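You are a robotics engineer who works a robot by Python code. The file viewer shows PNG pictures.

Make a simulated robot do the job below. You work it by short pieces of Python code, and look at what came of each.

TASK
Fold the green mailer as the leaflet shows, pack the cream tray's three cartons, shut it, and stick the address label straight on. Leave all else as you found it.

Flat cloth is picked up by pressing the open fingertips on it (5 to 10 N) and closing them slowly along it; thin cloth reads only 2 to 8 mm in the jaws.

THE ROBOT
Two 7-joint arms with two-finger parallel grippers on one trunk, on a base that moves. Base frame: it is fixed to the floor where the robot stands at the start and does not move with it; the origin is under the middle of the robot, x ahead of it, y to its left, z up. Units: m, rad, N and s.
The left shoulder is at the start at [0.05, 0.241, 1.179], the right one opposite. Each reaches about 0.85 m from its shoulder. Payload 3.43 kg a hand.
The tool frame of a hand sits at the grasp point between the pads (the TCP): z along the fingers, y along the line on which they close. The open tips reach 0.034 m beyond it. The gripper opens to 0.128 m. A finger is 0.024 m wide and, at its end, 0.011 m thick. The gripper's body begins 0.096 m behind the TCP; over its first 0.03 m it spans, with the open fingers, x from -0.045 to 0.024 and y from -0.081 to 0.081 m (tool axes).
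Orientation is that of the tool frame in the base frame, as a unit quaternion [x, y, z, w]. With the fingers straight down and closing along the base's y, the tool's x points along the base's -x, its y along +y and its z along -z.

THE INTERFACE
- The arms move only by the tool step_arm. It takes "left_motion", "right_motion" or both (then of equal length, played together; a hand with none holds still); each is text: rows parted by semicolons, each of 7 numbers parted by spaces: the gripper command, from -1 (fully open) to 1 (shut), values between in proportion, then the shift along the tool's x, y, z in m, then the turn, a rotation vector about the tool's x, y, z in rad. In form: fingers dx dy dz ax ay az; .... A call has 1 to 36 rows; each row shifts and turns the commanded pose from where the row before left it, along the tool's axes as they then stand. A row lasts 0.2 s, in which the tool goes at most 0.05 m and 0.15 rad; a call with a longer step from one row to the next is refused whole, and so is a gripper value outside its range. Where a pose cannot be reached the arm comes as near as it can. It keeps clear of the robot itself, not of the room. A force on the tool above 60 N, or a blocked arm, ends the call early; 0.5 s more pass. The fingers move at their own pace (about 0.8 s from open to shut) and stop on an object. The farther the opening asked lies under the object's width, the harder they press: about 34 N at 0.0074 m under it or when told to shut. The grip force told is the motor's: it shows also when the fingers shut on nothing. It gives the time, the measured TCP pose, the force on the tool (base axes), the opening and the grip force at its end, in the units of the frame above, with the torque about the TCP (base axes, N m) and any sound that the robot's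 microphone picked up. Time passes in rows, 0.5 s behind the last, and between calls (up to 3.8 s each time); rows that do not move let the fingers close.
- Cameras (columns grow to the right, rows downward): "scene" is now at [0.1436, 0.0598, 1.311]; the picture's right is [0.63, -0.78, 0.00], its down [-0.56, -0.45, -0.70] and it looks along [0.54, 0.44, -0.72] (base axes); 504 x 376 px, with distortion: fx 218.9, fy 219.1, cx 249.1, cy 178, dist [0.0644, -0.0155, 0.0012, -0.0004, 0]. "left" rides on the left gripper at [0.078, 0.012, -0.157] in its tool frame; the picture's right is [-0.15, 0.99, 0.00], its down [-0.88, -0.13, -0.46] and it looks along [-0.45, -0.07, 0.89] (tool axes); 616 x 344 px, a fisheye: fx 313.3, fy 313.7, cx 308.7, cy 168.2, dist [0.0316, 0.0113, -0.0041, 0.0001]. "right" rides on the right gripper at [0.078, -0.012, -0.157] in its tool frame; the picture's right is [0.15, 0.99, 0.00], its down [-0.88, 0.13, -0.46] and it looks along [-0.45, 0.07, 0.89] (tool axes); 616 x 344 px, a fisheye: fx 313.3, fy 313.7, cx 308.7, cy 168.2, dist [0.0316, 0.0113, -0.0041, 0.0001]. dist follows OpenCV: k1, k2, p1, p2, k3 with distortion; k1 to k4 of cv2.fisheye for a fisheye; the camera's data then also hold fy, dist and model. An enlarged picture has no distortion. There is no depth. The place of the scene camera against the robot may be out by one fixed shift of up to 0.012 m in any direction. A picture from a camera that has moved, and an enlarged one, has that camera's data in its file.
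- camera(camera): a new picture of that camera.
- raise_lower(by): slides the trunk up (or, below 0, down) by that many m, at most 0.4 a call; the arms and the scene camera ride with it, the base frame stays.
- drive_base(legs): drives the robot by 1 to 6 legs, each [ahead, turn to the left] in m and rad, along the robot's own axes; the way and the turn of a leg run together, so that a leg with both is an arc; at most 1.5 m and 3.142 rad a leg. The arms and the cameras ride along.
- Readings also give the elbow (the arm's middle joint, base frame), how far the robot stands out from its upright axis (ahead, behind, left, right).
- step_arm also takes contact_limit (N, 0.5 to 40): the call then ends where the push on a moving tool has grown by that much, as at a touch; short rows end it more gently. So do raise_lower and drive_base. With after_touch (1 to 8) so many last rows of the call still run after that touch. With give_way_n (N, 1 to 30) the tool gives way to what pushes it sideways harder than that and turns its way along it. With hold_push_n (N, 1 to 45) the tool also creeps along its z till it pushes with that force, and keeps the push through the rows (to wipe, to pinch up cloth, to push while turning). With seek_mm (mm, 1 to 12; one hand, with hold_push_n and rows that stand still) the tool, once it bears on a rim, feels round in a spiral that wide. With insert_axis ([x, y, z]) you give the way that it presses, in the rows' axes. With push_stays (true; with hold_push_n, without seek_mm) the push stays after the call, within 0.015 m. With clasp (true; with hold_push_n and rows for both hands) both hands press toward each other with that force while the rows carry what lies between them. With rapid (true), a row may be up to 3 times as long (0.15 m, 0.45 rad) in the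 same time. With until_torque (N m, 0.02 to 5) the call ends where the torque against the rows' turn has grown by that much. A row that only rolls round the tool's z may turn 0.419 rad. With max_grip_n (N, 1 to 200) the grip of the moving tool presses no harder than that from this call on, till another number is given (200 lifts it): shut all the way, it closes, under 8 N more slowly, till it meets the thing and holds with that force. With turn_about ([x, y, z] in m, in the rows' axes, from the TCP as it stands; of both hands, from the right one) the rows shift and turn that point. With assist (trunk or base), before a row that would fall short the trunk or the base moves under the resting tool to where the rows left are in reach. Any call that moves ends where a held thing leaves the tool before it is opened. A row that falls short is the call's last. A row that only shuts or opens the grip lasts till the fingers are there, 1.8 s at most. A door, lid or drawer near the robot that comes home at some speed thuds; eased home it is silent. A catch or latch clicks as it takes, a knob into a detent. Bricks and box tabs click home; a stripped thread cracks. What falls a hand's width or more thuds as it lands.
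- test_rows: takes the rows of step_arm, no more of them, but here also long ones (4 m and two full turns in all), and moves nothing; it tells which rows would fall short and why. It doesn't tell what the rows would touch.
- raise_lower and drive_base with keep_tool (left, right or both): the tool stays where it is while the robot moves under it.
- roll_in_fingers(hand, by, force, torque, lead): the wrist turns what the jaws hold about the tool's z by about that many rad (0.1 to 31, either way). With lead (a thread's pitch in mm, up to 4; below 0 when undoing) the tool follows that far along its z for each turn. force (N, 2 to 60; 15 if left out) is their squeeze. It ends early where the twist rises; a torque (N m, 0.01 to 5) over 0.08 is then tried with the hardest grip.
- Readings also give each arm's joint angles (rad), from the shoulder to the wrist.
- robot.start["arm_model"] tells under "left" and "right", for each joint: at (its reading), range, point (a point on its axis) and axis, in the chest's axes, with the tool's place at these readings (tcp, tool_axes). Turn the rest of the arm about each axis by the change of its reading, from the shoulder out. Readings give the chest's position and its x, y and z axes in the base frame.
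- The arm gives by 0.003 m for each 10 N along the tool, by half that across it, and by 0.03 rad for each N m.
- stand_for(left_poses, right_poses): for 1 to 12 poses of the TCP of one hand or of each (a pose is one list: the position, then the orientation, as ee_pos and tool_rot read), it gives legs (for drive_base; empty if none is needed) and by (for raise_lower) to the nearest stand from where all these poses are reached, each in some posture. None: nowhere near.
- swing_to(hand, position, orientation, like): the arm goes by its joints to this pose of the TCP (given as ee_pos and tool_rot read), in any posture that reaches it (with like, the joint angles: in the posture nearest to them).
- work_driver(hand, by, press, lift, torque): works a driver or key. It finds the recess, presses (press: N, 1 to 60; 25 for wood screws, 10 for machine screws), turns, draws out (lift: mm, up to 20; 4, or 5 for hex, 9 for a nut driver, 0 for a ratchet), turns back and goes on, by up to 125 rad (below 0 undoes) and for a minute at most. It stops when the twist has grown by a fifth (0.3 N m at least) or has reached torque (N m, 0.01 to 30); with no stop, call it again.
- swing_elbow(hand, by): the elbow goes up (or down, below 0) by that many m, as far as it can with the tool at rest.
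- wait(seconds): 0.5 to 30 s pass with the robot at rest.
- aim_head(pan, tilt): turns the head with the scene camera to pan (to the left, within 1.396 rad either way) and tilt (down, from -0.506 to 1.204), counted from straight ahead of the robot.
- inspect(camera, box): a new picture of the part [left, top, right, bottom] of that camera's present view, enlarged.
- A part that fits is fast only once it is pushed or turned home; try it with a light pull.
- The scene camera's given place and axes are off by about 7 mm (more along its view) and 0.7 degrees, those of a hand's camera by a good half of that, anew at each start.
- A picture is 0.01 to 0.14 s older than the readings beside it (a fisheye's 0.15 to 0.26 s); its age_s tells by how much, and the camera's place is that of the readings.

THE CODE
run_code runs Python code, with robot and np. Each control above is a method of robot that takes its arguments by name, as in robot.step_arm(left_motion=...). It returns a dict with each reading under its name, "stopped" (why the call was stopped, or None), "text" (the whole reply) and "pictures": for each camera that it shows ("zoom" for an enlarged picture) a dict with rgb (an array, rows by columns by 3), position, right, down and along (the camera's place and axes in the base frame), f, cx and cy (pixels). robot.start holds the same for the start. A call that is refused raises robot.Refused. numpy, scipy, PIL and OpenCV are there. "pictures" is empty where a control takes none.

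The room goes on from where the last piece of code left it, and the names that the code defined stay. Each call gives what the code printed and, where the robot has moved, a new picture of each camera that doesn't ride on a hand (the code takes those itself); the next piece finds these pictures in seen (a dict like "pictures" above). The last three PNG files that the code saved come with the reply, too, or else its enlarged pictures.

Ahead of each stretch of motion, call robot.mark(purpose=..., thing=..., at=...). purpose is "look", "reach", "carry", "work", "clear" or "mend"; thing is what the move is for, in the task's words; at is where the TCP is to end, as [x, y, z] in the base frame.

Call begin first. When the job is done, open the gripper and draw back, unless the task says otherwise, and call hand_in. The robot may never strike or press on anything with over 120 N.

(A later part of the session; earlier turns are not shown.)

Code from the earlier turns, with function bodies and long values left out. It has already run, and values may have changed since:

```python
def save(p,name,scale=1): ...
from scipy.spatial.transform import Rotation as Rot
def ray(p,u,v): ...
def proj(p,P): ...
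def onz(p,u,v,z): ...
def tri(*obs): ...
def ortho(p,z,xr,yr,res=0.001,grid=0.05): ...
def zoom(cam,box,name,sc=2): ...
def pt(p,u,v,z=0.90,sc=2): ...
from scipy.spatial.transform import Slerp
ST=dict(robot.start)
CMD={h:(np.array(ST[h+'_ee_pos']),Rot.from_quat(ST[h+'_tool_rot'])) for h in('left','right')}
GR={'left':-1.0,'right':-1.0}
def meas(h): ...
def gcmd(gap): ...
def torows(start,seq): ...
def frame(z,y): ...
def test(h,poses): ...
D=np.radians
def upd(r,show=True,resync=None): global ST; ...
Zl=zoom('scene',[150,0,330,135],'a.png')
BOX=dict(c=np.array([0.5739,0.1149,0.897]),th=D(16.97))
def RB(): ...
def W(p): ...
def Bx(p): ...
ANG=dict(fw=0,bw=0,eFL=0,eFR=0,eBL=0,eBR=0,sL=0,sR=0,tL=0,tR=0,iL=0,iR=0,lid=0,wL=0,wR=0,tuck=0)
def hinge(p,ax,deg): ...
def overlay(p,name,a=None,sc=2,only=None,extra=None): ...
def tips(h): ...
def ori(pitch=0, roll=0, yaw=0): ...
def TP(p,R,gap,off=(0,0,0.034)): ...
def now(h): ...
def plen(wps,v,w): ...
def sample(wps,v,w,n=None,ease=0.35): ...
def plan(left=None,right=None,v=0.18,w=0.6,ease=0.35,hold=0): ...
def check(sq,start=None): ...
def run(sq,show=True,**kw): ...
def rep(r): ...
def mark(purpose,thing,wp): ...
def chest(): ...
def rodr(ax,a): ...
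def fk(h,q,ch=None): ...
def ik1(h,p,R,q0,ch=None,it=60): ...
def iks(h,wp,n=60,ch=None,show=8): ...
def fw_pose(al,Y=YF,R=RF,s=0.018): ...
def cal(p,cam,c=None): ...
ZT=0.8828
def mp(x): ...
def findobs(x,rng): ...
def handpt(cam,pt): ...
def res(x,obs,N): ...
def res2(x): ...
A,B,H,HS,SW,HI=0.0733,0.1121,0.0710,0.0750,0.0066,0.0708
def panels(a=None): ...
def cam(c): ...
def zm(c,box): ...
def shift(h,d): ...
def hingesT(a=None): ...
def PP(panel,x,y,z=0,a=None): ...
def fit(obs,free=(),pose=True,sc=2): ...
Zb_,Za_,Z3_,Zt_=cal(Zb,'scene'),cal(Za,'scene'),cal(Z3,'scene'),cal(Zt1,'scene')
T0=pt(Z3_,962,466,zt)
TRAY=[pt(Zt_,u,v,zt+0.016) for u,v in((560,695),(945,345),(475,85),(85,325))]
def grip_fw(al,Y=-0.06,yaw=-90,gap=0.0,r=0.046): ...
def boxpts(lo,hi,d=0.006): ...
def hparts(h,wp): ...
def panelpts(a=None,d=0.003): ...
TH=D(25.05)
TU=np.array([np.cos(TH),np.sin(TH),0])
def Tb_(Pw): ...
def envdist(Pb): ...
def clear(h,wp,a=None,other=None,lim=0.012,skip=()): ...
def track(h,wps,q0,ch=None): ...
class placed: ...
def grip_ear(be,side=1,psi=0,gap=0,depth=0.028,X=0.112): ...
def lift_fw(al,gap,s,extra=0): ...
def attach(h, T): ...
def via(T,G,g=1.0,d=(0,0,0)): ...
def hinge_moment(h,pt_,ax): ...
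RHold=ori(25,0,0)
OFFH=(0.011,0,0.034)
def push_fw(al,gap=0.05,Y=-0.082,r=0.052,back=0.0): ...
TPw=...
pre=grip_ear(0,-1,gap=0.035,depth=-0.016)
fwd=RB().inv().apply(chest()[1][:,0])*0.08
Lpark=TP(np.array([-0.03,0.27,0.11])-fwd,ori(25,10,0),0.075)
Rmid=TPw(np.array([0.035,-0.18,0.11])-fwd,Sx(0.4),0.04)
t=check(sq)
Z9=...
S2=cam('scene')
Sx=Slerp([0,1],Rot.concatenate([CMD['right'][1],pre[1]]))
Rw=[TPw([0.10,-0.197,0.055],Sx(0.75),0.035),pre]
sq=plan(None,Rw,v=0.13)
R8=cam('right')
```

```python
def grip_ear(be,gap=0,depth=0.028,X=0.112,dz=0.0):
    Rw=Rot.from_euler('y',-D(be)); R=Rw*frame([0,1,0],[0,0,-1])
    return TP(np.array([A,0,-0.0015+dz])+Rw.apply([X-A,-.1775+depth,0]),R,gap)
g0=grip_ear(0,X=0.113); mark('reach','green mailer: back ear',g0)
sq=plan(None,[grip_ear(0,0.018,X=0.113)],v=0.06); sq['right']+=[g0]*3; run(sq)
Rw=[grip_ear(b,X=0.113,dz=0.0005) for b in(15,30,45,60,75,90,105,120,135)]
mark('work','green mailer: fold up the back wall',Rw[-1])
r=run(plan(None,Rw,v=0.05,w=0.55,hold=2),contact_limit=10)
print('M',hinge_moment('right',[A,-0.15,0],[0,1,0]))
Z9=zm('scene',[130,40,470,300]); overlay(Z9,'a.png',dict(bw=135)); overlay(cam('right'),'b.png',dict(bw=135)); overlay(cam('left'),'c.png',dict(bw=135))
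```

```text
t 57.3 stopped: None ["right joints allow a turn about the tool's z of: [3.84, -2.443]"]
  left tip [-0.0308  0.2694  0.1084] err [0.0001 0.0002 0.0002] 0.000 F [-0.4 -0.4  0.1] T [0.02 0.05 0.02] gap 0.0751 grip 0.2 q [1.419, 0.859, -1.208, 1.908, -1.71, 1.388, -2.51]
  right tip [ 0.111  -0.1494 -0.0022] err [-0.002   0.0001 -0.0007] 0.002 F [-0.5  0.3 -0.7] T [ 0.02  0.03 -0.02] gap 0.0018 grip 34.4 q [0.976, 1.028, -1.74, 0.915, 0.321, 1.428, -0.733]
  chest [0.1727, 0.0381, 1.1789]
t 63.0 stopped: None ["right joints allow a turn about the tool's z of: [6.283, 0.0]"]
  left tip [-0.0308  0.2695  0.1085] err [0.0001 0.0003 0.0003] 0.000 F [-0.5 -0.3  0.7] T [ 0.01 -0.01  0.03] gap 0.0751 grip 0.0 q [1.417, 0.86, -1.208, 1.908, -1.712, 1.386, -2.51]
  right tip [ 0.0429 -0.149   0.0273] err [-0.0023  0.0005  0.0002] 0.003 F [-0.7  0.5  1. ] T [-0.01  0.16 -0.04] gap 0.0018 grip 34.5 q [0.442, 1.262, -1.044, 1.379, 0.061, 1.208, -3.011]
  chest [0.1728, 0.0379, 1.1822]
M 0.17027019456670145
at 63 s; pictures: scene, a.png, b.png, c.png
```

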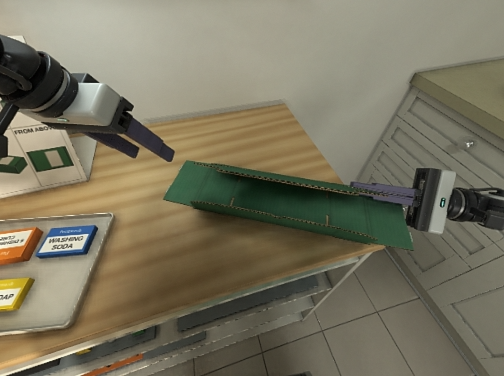

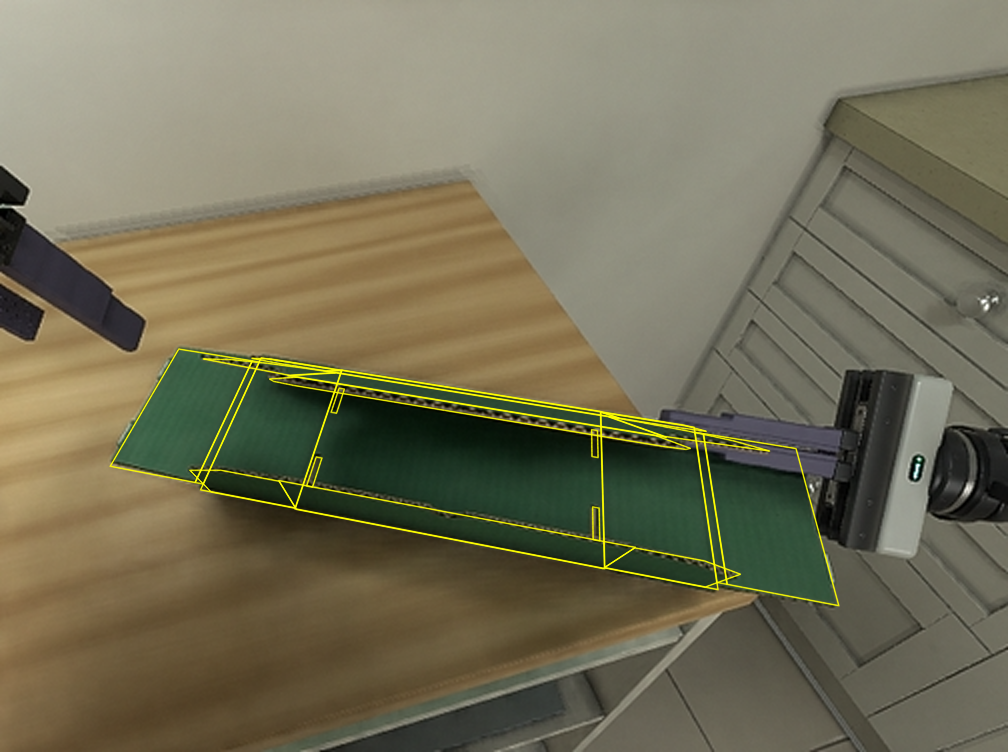

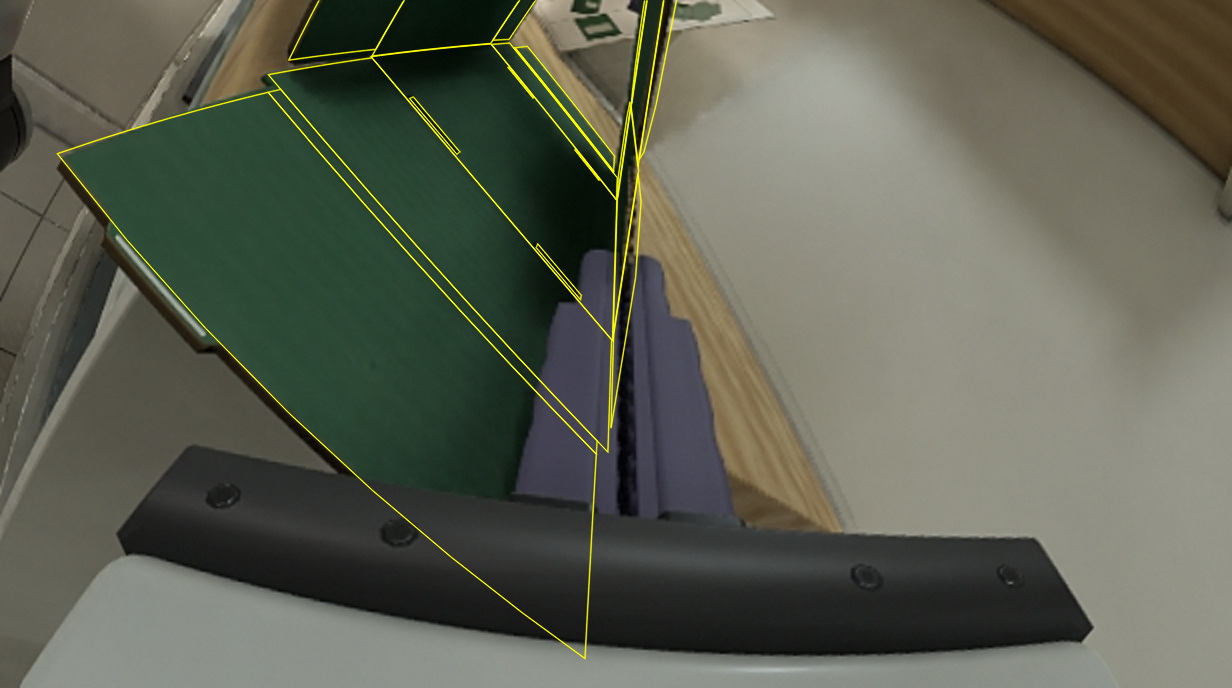

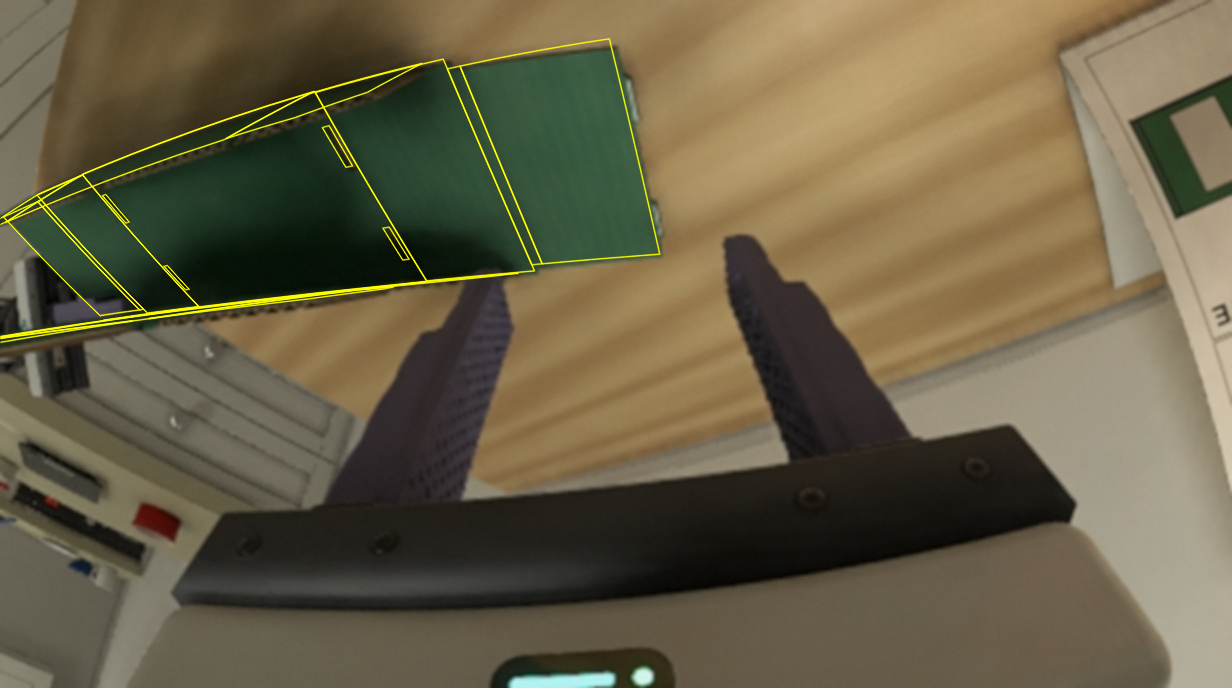

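```python
r=upd(robot.wait(seconds=4),False); print('M',hinge_moment('right',[A,-0.15,0],[0,1,0]))
Rw=[grip_ear(b,X=0.113,dz=0.0005) for b in(120,105,90,80,70)]
Lw=[TP([-0.03,0.255,0.115],ori(25,8,0),0.075,OFFH),TP([0.0,0.13,0.11],ori(25,2,0),0.07,OFFH),TP([0.025,0.062,0.05],RHold,0.06,OFFH),TP([0.025,0.06,0.008],RHold,0.06,OFFH)]
sq=plan(Lw,None,v=0.14); n=len(sq['left']); sr=plan(None,Rw,v=0.08,w=0.7)['right']; print(n,len(sr))
sq['left']=[now('left')]*3+sq['left']; sq['right']=sr+[sr[-1]]*(n+3-len(sr))
for i in range(0,n+3,1):
    b=np.degrees((grip_ear(0)[1].inv()*sq['right'][i][1]).magnitude()); print(round(b),clear('left',sq['left'][i],dict(bw=b),lim=0.02),end='; ')
print(check(sq))
```

```text
M 0.2205773459657533
13 10
132 []; 125 []; 117 []; 110 []; 103 []; 95 []; 88 []; 80 []; 73 []; 70 []; 70 []; 70 []; 70 []; 70 []; 70 []; 70 ['f+-base 9', 'f+-sL 14', 'f+-table 10', 'f--base 9', 'f--table 10']; every row is in reach
at 67 s; pictures: scene
```

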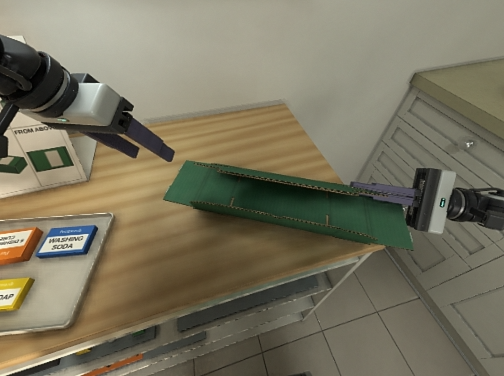

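```python
hold=TP([0.025,0.06,-0.006],RHold,0.06,OFFH)
mark('reach','green mailer: hold the base',hold); run(sq,False)
run(plan([hold],v=0.025,ease=0.1,hold=1),False)
q=now('right'); mark('clear','green mailer: back ear',q)
run({'right':[(q[0],q[1],gcmd(0.02)),(q[0],q[1],gcmd(0.04)),(q[0],q[1],gcmd(0.04))]})
ANG['bw']=68
Z9=zm('scene',[130,20,470,290]); R9=cam('right'); L9=cam('left'); overlay(Z9,'a.png'); overlay(R9,'b.png'); overlay(L9,'c.png')
```

```text
t 73.1 stopped: None ["right joints allow a turn about the tool's z of: [5.061, -1.745]"]
  left tip [0.0359 0.0591 0.0049] err [ 0.0007 -0.0009  0.0061] 0.009 F [-2.1  2.4 10.1] T [ 0.02  0.06 -0.03] gap 0.0599 grip 0.1 q [1.405, 0.129, -1.541, 1.614, -2.135, 1.4, -1.986]
  right tip [ 0.0853 -0.1496  0.0352] err [-0.0015 -0.0001 -0.0011] 0.005 F [-1.1 -0.5  0.7] T [ 0.    0.   -0.01] gap 0.0399 grip 0.1 q [0.649, 1.178, -1.169, 1.199, 0.04, 1.283, -1.794]
  chest [0.1716, 0.0374, 1.1807]
at 73 s; pictures: scene, a.png, b.png, c.png
```

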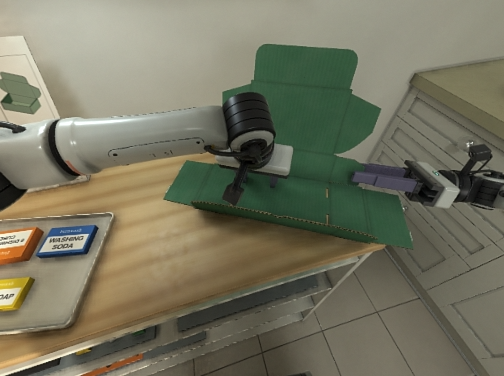

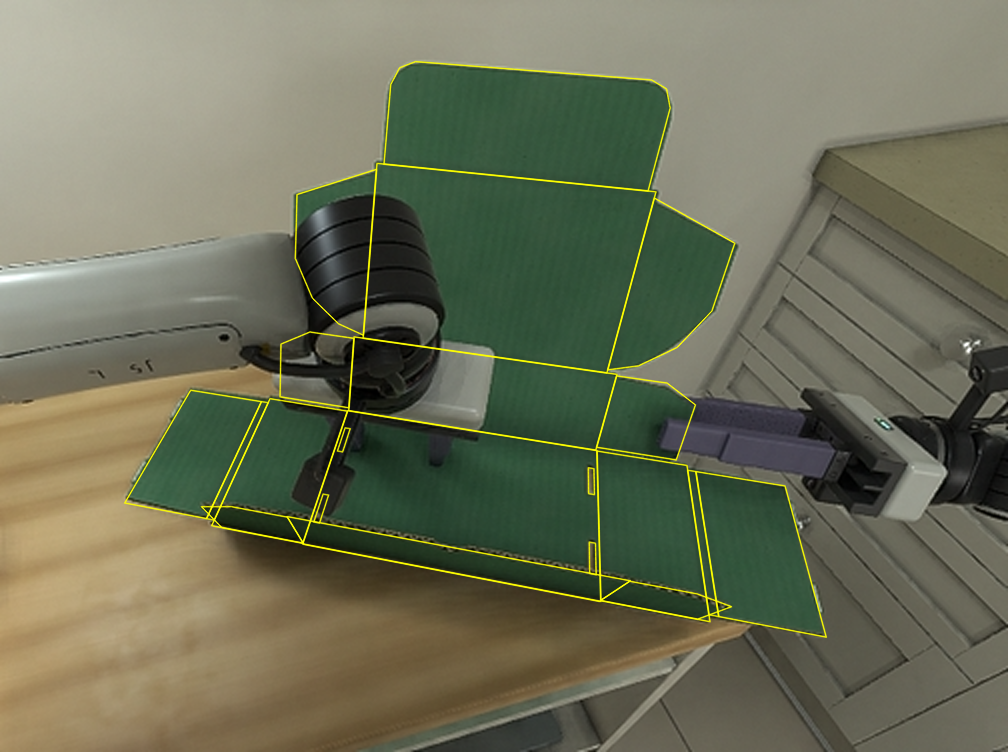

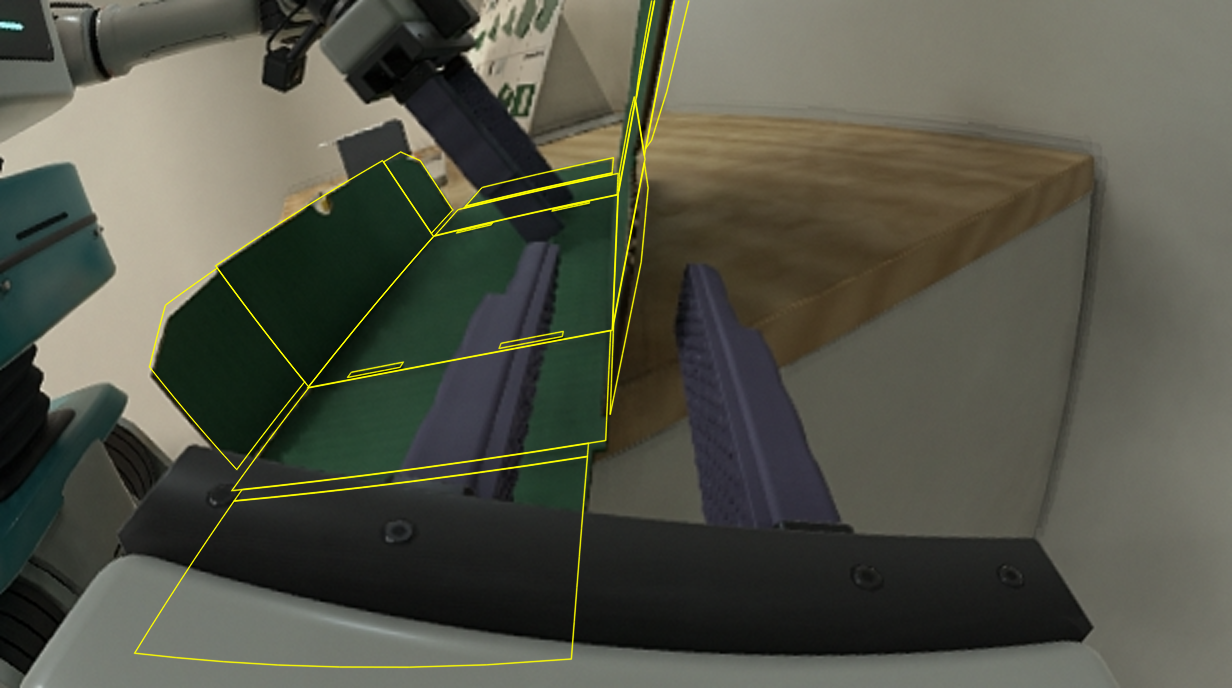

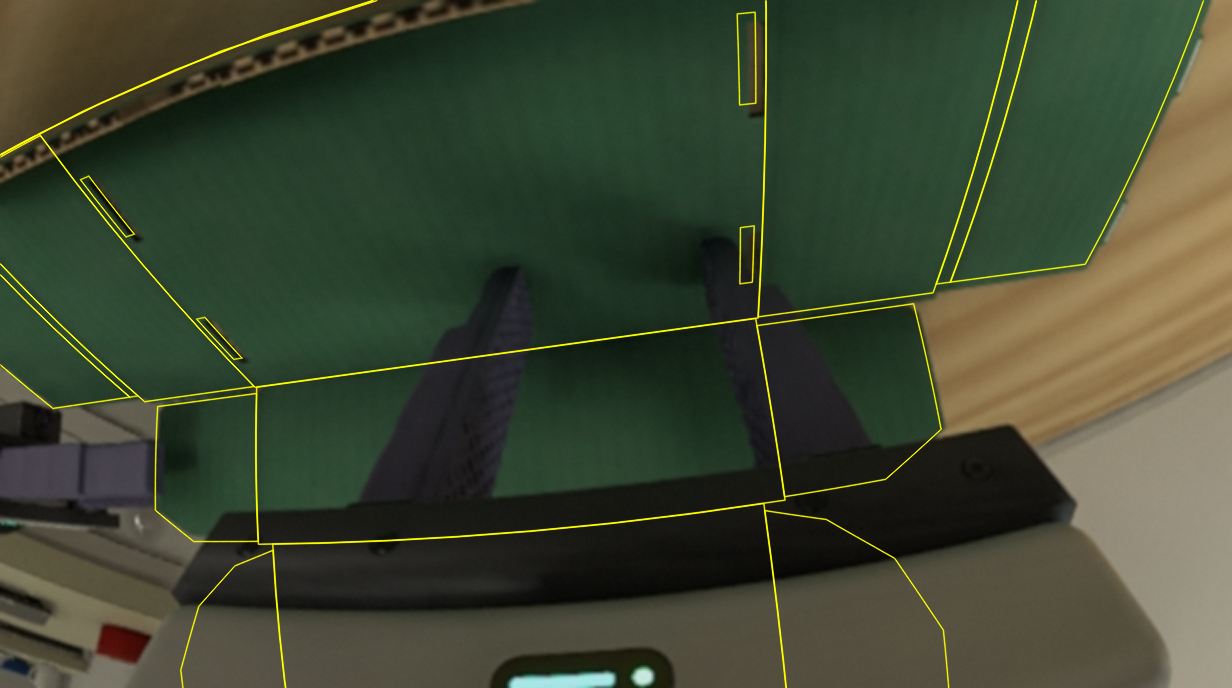

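```python
def hinge(p,ax,deg):
    p=np.array([p[0],p[1],-0.0015]);T=np.eye(4);R=rodr(np.array(ax,float),D(deg));T[:3,:3]=R;T[:3,3]=p-R@p;return T
ANG['bw']=69
def tipbox(gap,which):
    g=gap/2; ys={'+':[(g,.034),(g+.010,.033)],'-':[(-g,.034),(-g-.010,.033)],'0':[(-.010,.033),(.010,.033),(0,.034)]}[which]
    return np.array([(x,y,z) for x in(-.0112,.0112) for y,z in ys])
def pusher(P,m,R,gap,which,back=0.0):
    C=R.apply(tipbox(gap,which)); c=C.mean(0); d=-((C-c)@m).min()
    tcp=np.array(P)+m*(d+back)-c
    return (W(tcp),RB()*R,gcmd(gap))
def ear_pose(name,e,s,y,gap,which,h=0.03,r=0.046,back=0.0,a=None):
    sx=1 if name[1]=='B' else -1; sy=1 if name[2]=='L' else -1
    T=hingesT({**(a or {}),name:e})[name]; P=(T@[sx*(A+h),sy*(B-.002+r),-0.003,1])[:3]; m=-T[:3,2]
    return pusher(P,m,frame(-np.array(s,float),y),gap,which,back)
BRspec=[(0,(0.12,-0.93,0.3),(0.93,0,-0.37),.004),(20,(0.18,-0.86,0.45),(0.95,0,-0.3),0),(45,(0.15,-0.8,0.55),(1,0,-0.2),0),(70,(0.05,-0.77,0.62),(1,0,-0.1),0),(95,(-0.08,-0.72,0.66),(1,0,0),0),(118,(-0.2,-0.68,0.69),(1,0,0),0),(139,(-0.28,-0.65,0.7),(1,0,0),0)]
BRw=[ear_pose('eBR',e,s,y,0.04,'+',back=b) for e,s,y,b in BRspec]
for (e,*_),q in zip(BRspec,BRw): print(e,clear('right',q,dict(eBR=e),other=now('left')))
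FRspec=[(0,(-0.4,-0.5,0.77),(1,0,0),.005),(25,(-0.36,-0.52,0.77),(1,0,0),0),(50,(-0.3,-0.55,0.78),(1,0,0),0),(75,(-0.22,-0.57,0.79),(1,0,0),0),(100,(-0.12,-0.58,0.8),(1,0,0),0),(120,(-0.05,-0.6,0.8),(1,0,0),0),(139,(0,-0.6,0.8),(1,0,0),0)]
FRw=[ear_pose('eFR',e,s,y,0,'0',back=b,h=0.034) for e,s,y,b in FRspec]
for (e,*_),q in zip(FRspec,FRw): print(e,clear('right',q,dict(eFR=e,eBR=70),other=now('left')))
R_=frame([0.3,0.62,-0.72],[1,0,0])
out1=ear_pose('eBR',100,(-0.28,-0.65,0.7),(1,0,0),0.03,'+',back=0.002); out2=ear_pose('eBR',70,(-0.3,-0.63,0.7),(1,0,0),0.02,'+',back=0.012,h=0.04)
over=[TP([-0.04,-0.185,0.085],R_,0),TP([-0.095,-0.19,0.07],frame([0.4,0.52,-0.76],[1,0,0]),0)]
sq=plan(None,[out1,out2]+over+FRw[:1],v=0.1); sv=CMD['right'],GR['right']
print(check(plan(None,BRw+[out1,out2]+over+FRw)))
for q in [out1,out2]+over: print(clear('right',q,dict(eBR=70)))
```

```text
0 ['f+-eBR 6']
20 ['f+-eBR 2']
45 ['f+-eBR 2']
70 ['f+-eBR 2']
95 ['f+-eBR 1']
118 ['f+-eBR 1']
139 ['f+-eBR 1']
0 ['f+-eFR 6']
25 ['f+-eFR 1', 'f--eFR 9']
50 ['f+-eFR 1', 'f--eFR 6']
75 ['f+-eFR 1', 'f--eFR 2']
100 ['f+-eFR 3', 'f--eFR 2']
120 ['f+-eFR 6', 'f--eFR 1']
139 ['f+-eFR 8', 'f--eFR 1']
right hand would fall short: row 17, 18, 19 (row 17: joint 4 at its end (1 is at the shoulder); short by 0.032 m and 0.07 rad; another posture of the arm reaches the last pose; with assist the robot looks for a place from which the rows are in reach)
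['f+-eBR 0']
['f--eBR 1']
[]
[]
at 73 s; pictures: scene
```

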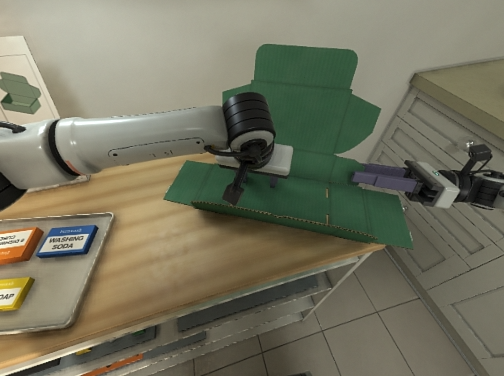

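```python
FRspec=[(0,(-0.2,-0.9,0.38),(1,0,0),.005),(25,(-0.19,-0.84,0.5),(1,0,0),0),(50,(-0.15,-0.77,0.62),(1,0,0),0),(75,(-0.1,-0.7,0.7),(1,0,0),0),(100,(-0.05,-0.65,0.76),(1,0,0),0),(120,(0,-0.62,0.78),(1,0,0),0),(139,(0,-0.6,0.8),(1,0,0),0)]
FRw=[ear_pose('eFR',e,s,y,0,'0',back=b,h=0.034) for e,s,y,b in FRspec]
for (e,*_),q in zip(FRspec,FRw): print(e,clear('right',q,dict(eFR=e,eBR=70),other=now('left')))
out=[ear_pose('eBR',e,(-0.25,-0.68,0.68),(1,0,0),0.04,'+',back=b) for e,b in((115,0.001),(90,0.001),(70,0.006))]
over=[TP([-0.02,-0.185,0.06],frame([0.22,0.78,-0.58],[1,0,0]),0.025),TP([-0.075,-0.205,0.05],frame([0.2,0.87,-0.44],[1,0,0]),0),TP([-0.104,-0.19,0.036],frame([0.2,0.9,-0.38],[1,0,0]),0)]
t=check(plan(None,BRw+out+over+FRw)); print(t)
for q in out[2:]+over: print(clear('right',q,dict(eBR=70)))
if t.startswith('every'):
    mark('work','green mailer: fold in the back right ear',BRw[-1])
    r=run(plan(None,BRw,v=0.06,hold=1),contact_limit=7)
    Z9=zm('scene',[250,100,450,270]); R9=cam('right'); overlay(Z9,'a.png',dict(eBR=135)); overlay(R9,'b.png',dict(eBR=135))
```

```text
0 ['f+-eFR 6']
25 ['f+-eFR 1', 'f--eFR 9']
50 ['f+-eFR 1', 'f--eFR 7']
75 ['f+-eFR 1', 'f--eFR 3']
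100 ['f+-eFR 3', 'f--eFR 1']
120 ['f+-eFR 6', 'f--eFR 1']
139 ['f+-eFR 8', 'f--eFR 1']
every row is in reach
['f+-eBR 7', 'f--eBR 11']
[]
[]
['f+-eFR 11']
t 80.3 stopped: None ["right joints allow a turn about the tool's z of: [3.142, -2.618]"]
  left tip [0.0359 0.059  0.0049] err [ 0.0007 -0.001   0.0061] 0.009 F [-2.   1.4 10.2] T [-0.01 -0.   -0.01] gap 0.0599 grip 0.1 q [1.405, 0.129, -1.541, 1.614, -2.135, 1.4, -1.988]
  right tip [ 0.0265 -0.0766  0.0318] err [-0.0012 -0.     -0.0017] 0.002 F [-1.1 -0.1  1. ] T [ 0.06 -0.02 -0.02] gap 0.0399 grip 0.1 q [1.0, 1.424, -1.251, 2.248, -1.803, 0.641, -0.272]
  chest [0.1715, 0.0374, 1.1807]
at 80 s; pictures: scene, a.png, b.png
```

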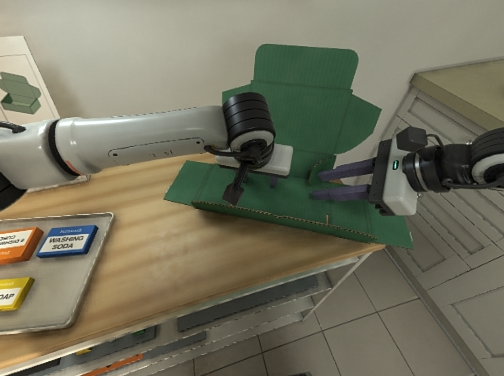

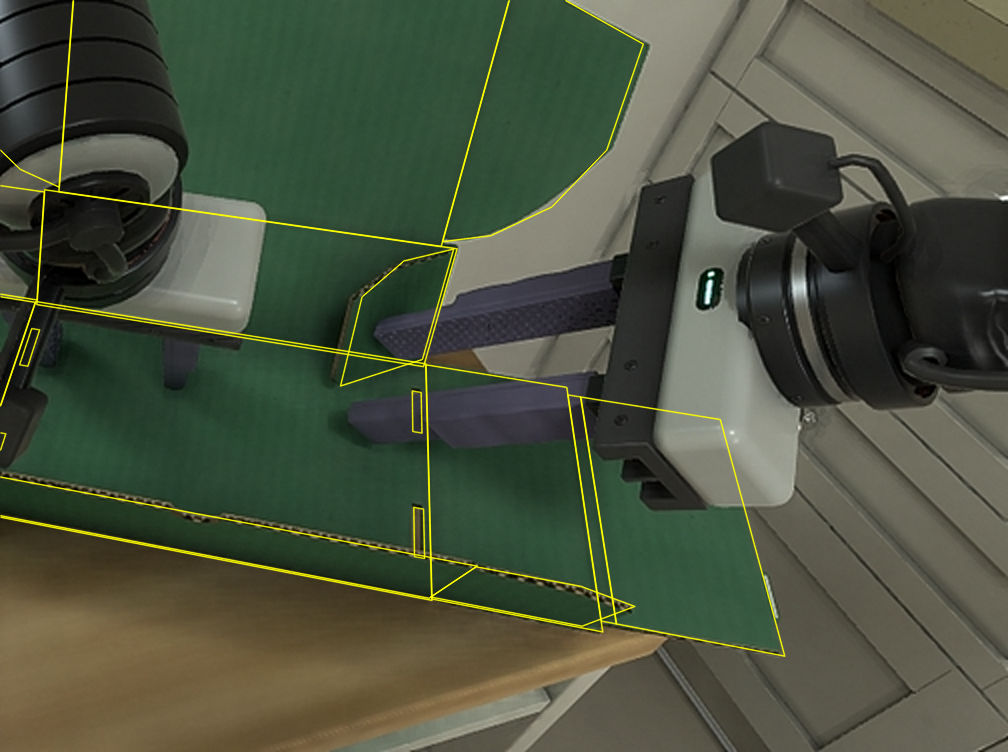

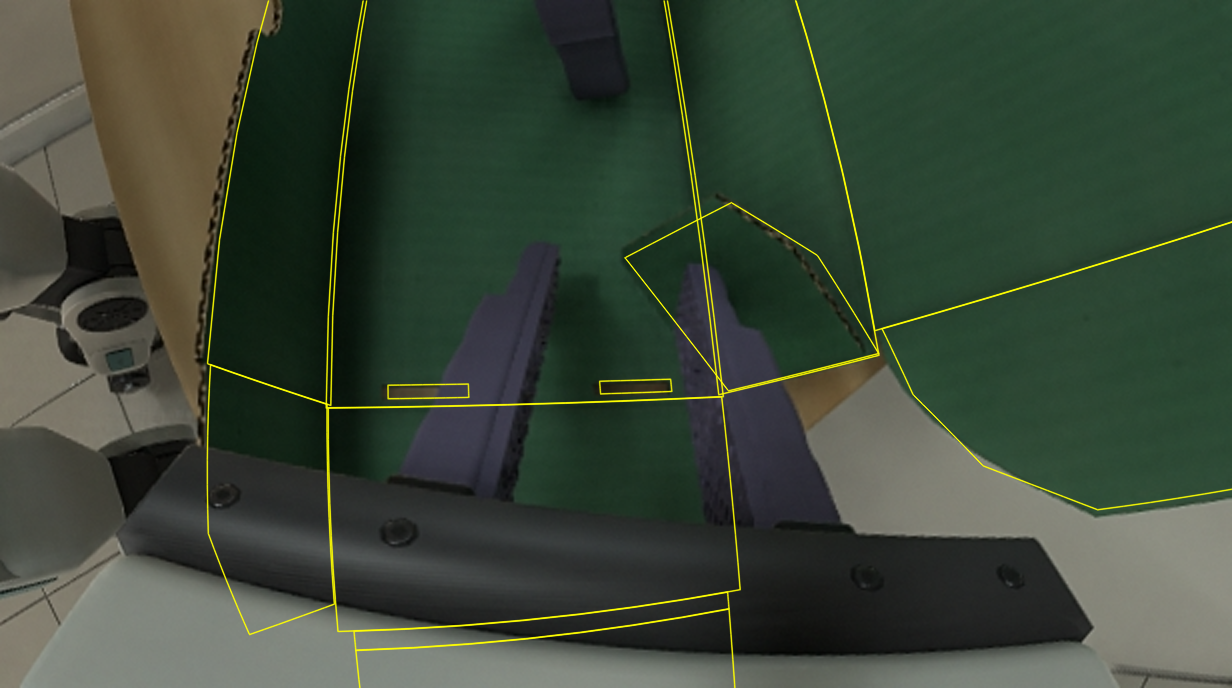

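```python
mark('reach','green mailer: front right ear',FRw[0]); run(plan(None,out+over+FRw[:1],v=0.11),False)
mark('work','green mailer: fold in the front right ear',FRw[-1])
r=run(plan(None,FRw[1:],v=0.06,hold=1),contact_limit=7)
Z9=zm('scene',[250,100,450,270]); R9=cam('right'); overlay(Z9,'a.png',dict(eBR=70,eFR=137)); overlay(R9,'b.png',dict(eBR=70,eFR=137))
```

```text
t 90.7 stopped: None ["right joints allow a turn about the tool's z of: [3.491, -2.443]"]
  left tip [0.0362 0.0588 0.0049] err [ 0.001  -0.0012  0.0061] 0.008 F [-1.2  1.7  9.8] T [0.02 0.02 0.13] gap 0.06 grip 0.1 q [1.407, 0.127, -1.539, 1.614, -2.135, 1.401, -1.984]
  right tip [-0.047  -0.0851  0.0422] err [-0.0011 -0.      0.    ] 0.004 F [ 0.8 -0.9  0.7] T [-0.    0.01  0.02] gap 0.0003 grip 26.9 q [0.993, 1.414, -1.107, 2.265, -1.424, 0.953, -0.478]
  chest [0.1703, 0.0365, 1.1788]
at 91 s; pictures: scene, a.png, b.png
```

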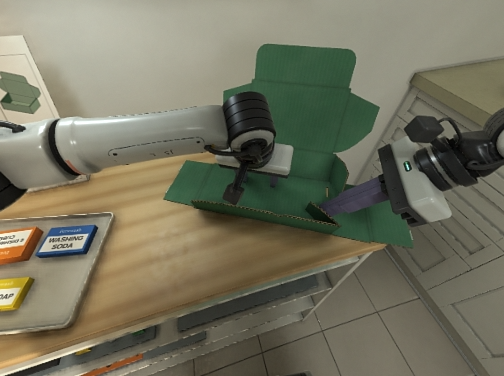

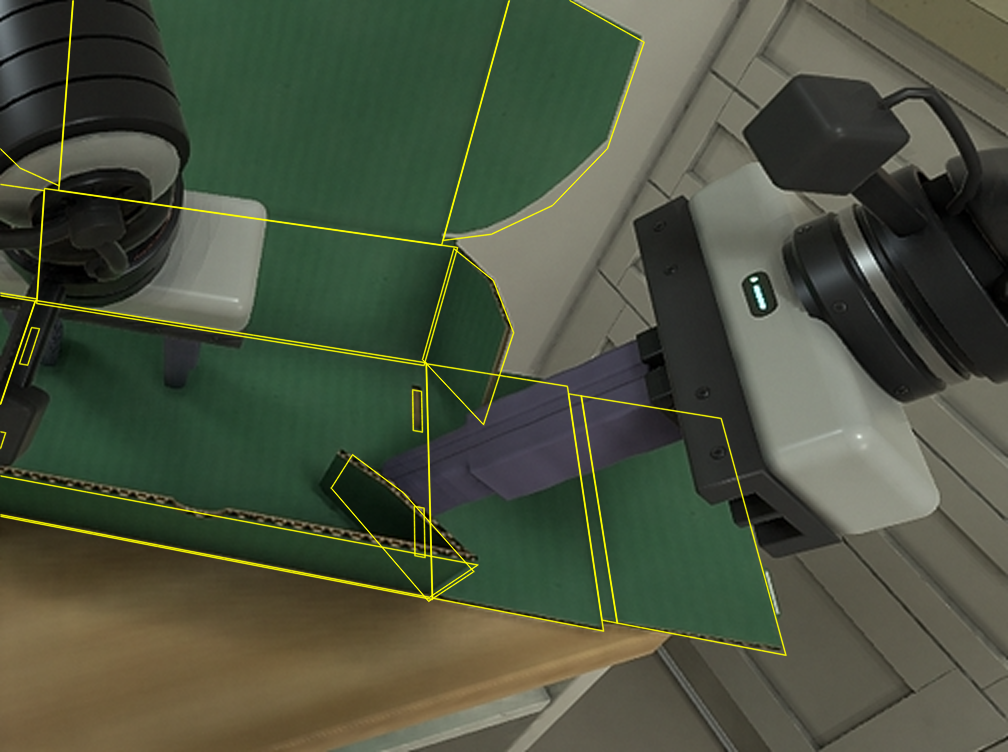

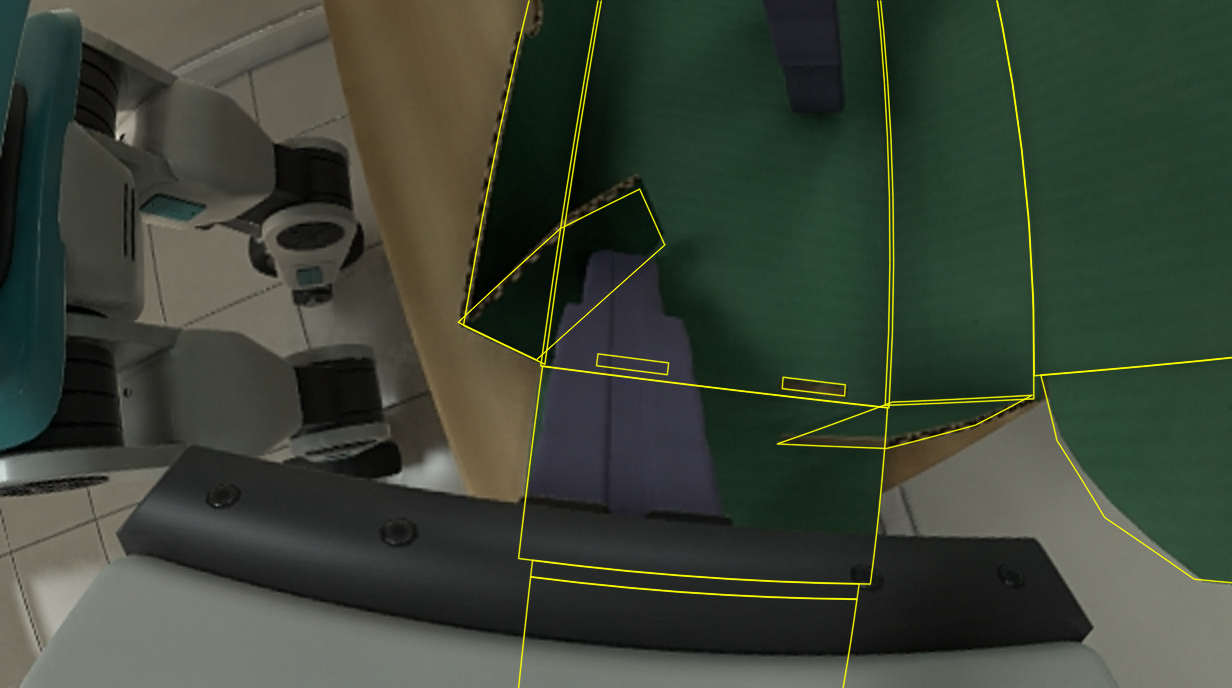

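```python
ANG.update(eBR=70,eFR=72)
Zl_=cal(Zl,'scene'); S3=cam('scene')
LFb=pt(Zt_,897,128,ZT-0.002); LFt,e=tri((Zl_,922/2,172/2),(S3,23,36)); print('leaflet',LFb,LFt,e,Tb_(LFb),Tb_(LFt),Tb_(pt(Zl_,857,624,ZT-.002)))
def grip_side(sa,gap=0,X=0.047,tipr=0.062,dz=0.0,s=-1):
    Rw=Rot.from_euler('x',D(s*sa)); R=Rw*ori(0,90*s,0)
    return TP(np.array([0,s*B,-0.0015+dz])+Rw.apply([X,s*tipr,0]),R,gap)
out=[ear_pose('eFR',e,s,(1,0,0),0,'0',back=b,h=0.034) for e,s,b in((115,(0,-0.62,0.78),0.001),(90,(-0.03,-0.66,0.75),0.001),(72,(-0.05,-0.7,0.7),0.006))]
preS=grip_side(0,0.028,X=0.094,tipr=0.066)
Sx=Slerp([0,1],Rot.concatenate([out[-1][1],preS[1]]))
Rw=out+[TPw([0.02,-0.178,0.062],Sx(0.4),0.01),TPw([0.088,-0.182,0.045],Sx(0.85),0.028),preS]
sq=plan(None,Rw,v=0.12); print(check(sq)); print(check(plan(None,Rw+[grip_side(a) for a in(0,25,50,72)])))
for q in sq['right'][5:]: print(clear('right',q,lim=0.012),end='')
print()
for a in(0,20,40,60,72): print(a,clear('right',grip_side(a,0.003),dict(sR=a),other=now('left'),skip=('sR','tR','iR')))
```

```text
leaflet [0.622  0.5249 0.8808] [0.7564 0.5918 1.1441] [np.float64(0.0009418746849825711), np.float64(0.0009418746849822286)] [[0.3333 0.6004 0.    ]] [[0.4833 0.6041 0.2633]] [[0.5295 0.6061 0.    ]]
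right hand would fall short: row 13, 14, 15, 16, 17, 18, 19 (row 13: joint 7 at its end (1 is at the shoulder); short by 0.009 m and 0.07 rad; another posture of the arm reaches the last pose; with assist the robot looks for a place from which the rows are in reach)
right hand would fall short: row 12, 13, 14, 15, 16, 17 (row 12: joint 7 at its end (1 is at the shoulder); short by 0.011 m and 0.087 rad; another posture of the arm reaches the last pose; with assist the robot looks for a place from which the rows are in reach)
[][][][][][][][][][][]['f--sR 11', 'f--iR 8']['f--sR 9'][]
0 ['f+-table 4', 'f--table 3']
20 ['f--table 11']
40 []
60 ['f+-eBR 2']
72 ['f+-eBR 1', 'f--eBR 1']
at 91 s; pictures: scene
```

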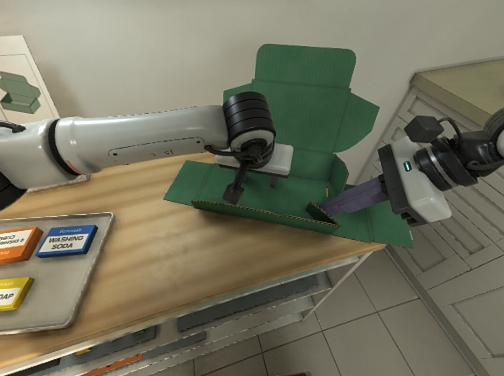

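```python
def grip_side(sa,gap=0,X=0.047,tipr=0.063,dz=0.0):
    Rw=Rot.from_euler('x',D(-sa)); R=Rw*frame([0,1,0],[0,0,-1])
    return TP(np.array([0,-B,-0.0015+dz])+Rw.apply([X,-tipr,0]),R,gap)
preS=grip_side(0,0.028,X=0.094,tipr=0.066)
Sx=Slerp([0,1],Rot.concatenate([out[-1][1],preS[1]]))
Rw=out+[TPw([0.02,-0.178,0.062],Sx(0.35),0.01),TPw([0.088,-0.182,0.045],Sx(0.8),0.028),preS]
sq=plan(None,Rw,v=0.12); print(check(sq))
for q in sq['right'][5:]: print(clear('right',q,lim=0.012),end='')
print()
tgt=(0.122,0.206,-8)
with placed(*tgt):
    fin=grip_side(72); print(Bx(LFb),Bx(LFt),Bx(TRAY[0]),Bx(TRAY[1]),Bx(fk('left',ST['left_joint angles'])[2][1]))
    for b in(69,86): print(clear('right',fin,dict(sR=72,bw=b),skip=('sR','tR','iR')))
print(check(plan(None,Rw+[grip_side(a) for a in(0,25,50,72)]+[fin])))
```

```text
every row is in reach
[][][][][][][][][][][]['f+-sR 11']['f+-sR 11'][]
[ 0.1543  0.42   -0.002 ] [0.3023 0.4445 0.2613] [-0.1578  0.3407  0.014 ] [0.0378 0.3288 0.014 ] [-0.3705  0.3267  0.296 ]
['f+-eBR 1', 'f--eBR 1']
['f+-eBR 5', 'f--eBR 1']
every row is in reach
at 91 s; pictures: scene
```

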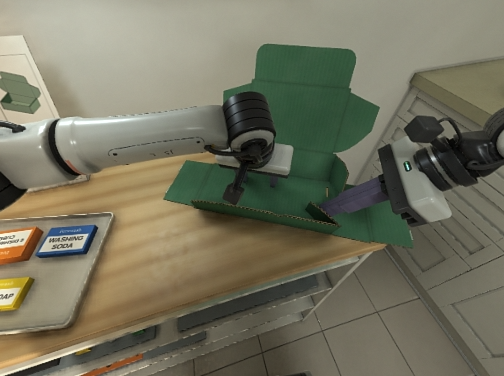

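```python
mark('reach','green mailer: right side wall',grip_side(0)); run(sq)
Z9=zm('scene',[250,100,450,270]); R9=cam('right'); overlay(Z9,'a.png',extra=tips('right')); overlay(R9,'b.png',extra=[T0+TU*u for u in np.linspace(0,0.3,16)])
```

```text
t 95.4 stopped: None ["right joints allow a turn about the tool's z of: [3.84, -2.618]"]
  left tip [0.0363 0.0588 0.0049] err [ 0.0011 -0.0012  0.0061] 0.008 F [-0.4  0.6 11.1] T [-0.06  0.01  0.08] gap 0.06 grip 0.0 q [1.407, 0.127, -1.539, 1.614, -2.135, 1.401, -1.984]
  right tip [ 0.0922 -0.1772 -0.0018] err [-0.0018  0.0009 -0.0003] 0.005 F [ 0.   0.  -0.4] T [-0.    0.01 -0.01] gap 0.0281 grip 0.0 q [0.663, 1.089, -1.243, 0.956, 0.058, 1.438, -0.637]
  chest [0.1704, 0.0365, 1.1788]
at 95 s; pictures: scene, a.png, b.png
```

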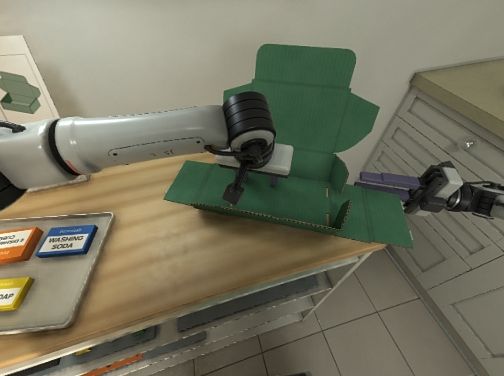

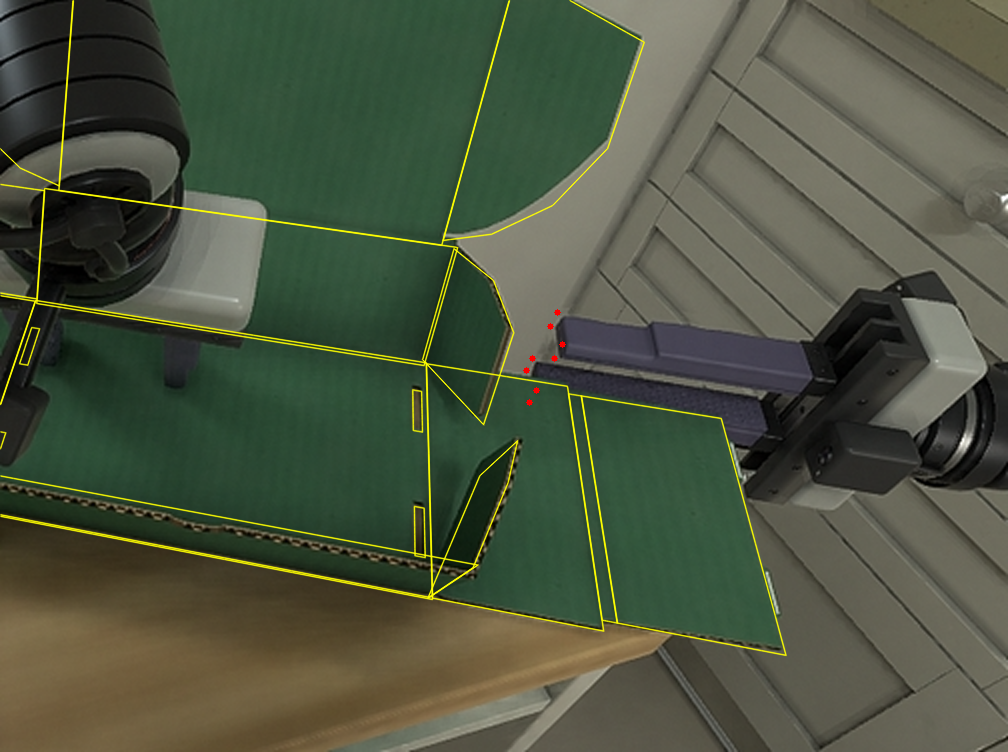

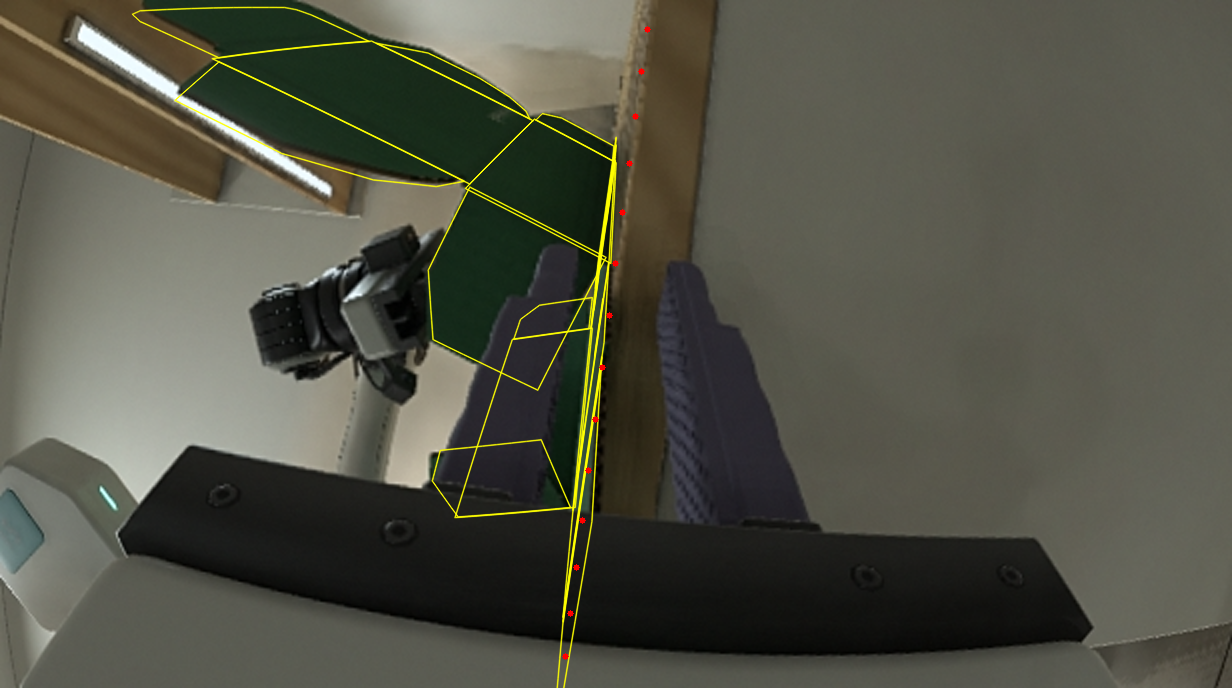

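```python
g0=grip_side(0,X=0.049); mark('reach','green mailer: right side wall',g0)
r=run(plan(None,[grip_side(0,0.02,X=0.049)],v=0.04),contact_limit=5)
if not r['stopped']:
    run({'right':[g0]*4})
    u0,v0=Tb_(BOX['c'])[0,:2]; th0=np.degrees(BOX['th']-TH)
    Rw=[];fr=[]
    for f,sa in((0,4),(0,18),(0,34),(0.1,48),(0.35,60),(0.65,68),(1,72)):
        with placed(u0+(tgt[0]-u0)*f,v0+(tgt[1]-v0)*f,th0+(tgt[2]-th0)*f): Rw.append(grip_side(sa,X=0.049,dz=0.0005))
    with placed(*tgt):
        RFL=frame([0.2,-0.78,-0.59],[-1,0,0]); Lwait=TP([-0.125,0.19,0.075],RFL,0)
    Sx=Slerp([0,1],Rot.concatenate([CMD['left'][1],Lwait[1]]))
    Lw=[shift('left',[-0.003,0,0.04]),TPw([-0.02,0.075,0.115],Sx(0.15),0.04),TPw([-0.13,0.125,0.125],Sx(0.6),0.01),Lwait]
    sq=plan(Lw,Rw,v=0.09,w=0.45,hold=1); n=len(sq['left']); print(n,check(sq))
    for i in range(0,n,2):
        j=int(np.argmin([np.linalg.norm(sq['right'][i][0]-q[0]) for q in Rw])); f=[0,0,0,.1,.35,.65,1][j]
        with placed(u0+(tgt[0]-u0)*f,v0+(tgt[1]-v0)*f,th0+(tgt[2]-th0)*f): print(f,clear('left',sq['left'][i],other=sq['right'][i],lim=0.02),end=' ')
```

```text
t 97.7 stopped: None ["right joints allow a turn about the tool's z of: [3.84, -2.443]"]
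  left tip [0.0363 0.0588 0.0049] err [ 0.0011 -0.0012  0.0061] 0.008 F [-0.9  0.4  9.8] T [ 0.   -0.02  0.04] gap 0.06 grip 0.1 q [1.407, 0.127, -1.539, 1.614, -2.135, 1.401, -1.984]
  right tip [ 0.0476 -0.174  -0.0025] err [-0.0015  0.0011 -0.0009] 0.005 F [-1.1 -0.6 -0.4] T [ 0.01  0.03 -0.01] gap 0.0199 grip 0.0 q [0.546, 1.216, -1.23, 1.208, 0.119, 1.326, -0.735]
  chest [0.1704, 0.0365, 1.1788]
t 98.8 stopped: None ["right joints allow a turn about the tool's z of: [3.84, -2.443]"]
  left tip [0.0362 0.0588 0.0049] err [ 0.001  -0.0012  0.0061] 0.008 F [-0.9  0.5  9.3] T [-0.01  0.01  0.11] gap 0.06 grip 0.1 q [1.407, 0.127, -1.539, 1.614, -2.136, 1.401, -1.984]
  right tip [ 0.0475 -0.1744 -0.0017] err [-0.0016  0.0007 -0.0002] 0.004 F [0.2 0.5 2.7] T [ 0.03  0.04 -0.01] gap 0.0026 grip 33.8 q [0.546, 1.22, -1.23, 1.215, 0.12, 1.326, -0.733]
  chest [0.1702, 0.0366, 1.1788]
32 left hand would fall short: row 29, 30 (row 29: joint 4 at its end (1 is at the shoulder); short by 0.005 m and 0.035 rad; the last pose is in reach with the trunk moved by -0.2 m; with assist the robot looks for a place from which the rows are in reach)
0 ['f+-base 3', 'f+-sL 11', 'f+-table 4', 'f--base 3', 'f--table 4'] 0 [] 0 [] 0 [] 0 [] 0 [] 0 [] 0 [] 0.1 [] 0.1 [] 0.1 [] 0.35 [] 0.35 [] 0.65 [] 1 [] 1 []
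at 99 s; pictures: scene
```

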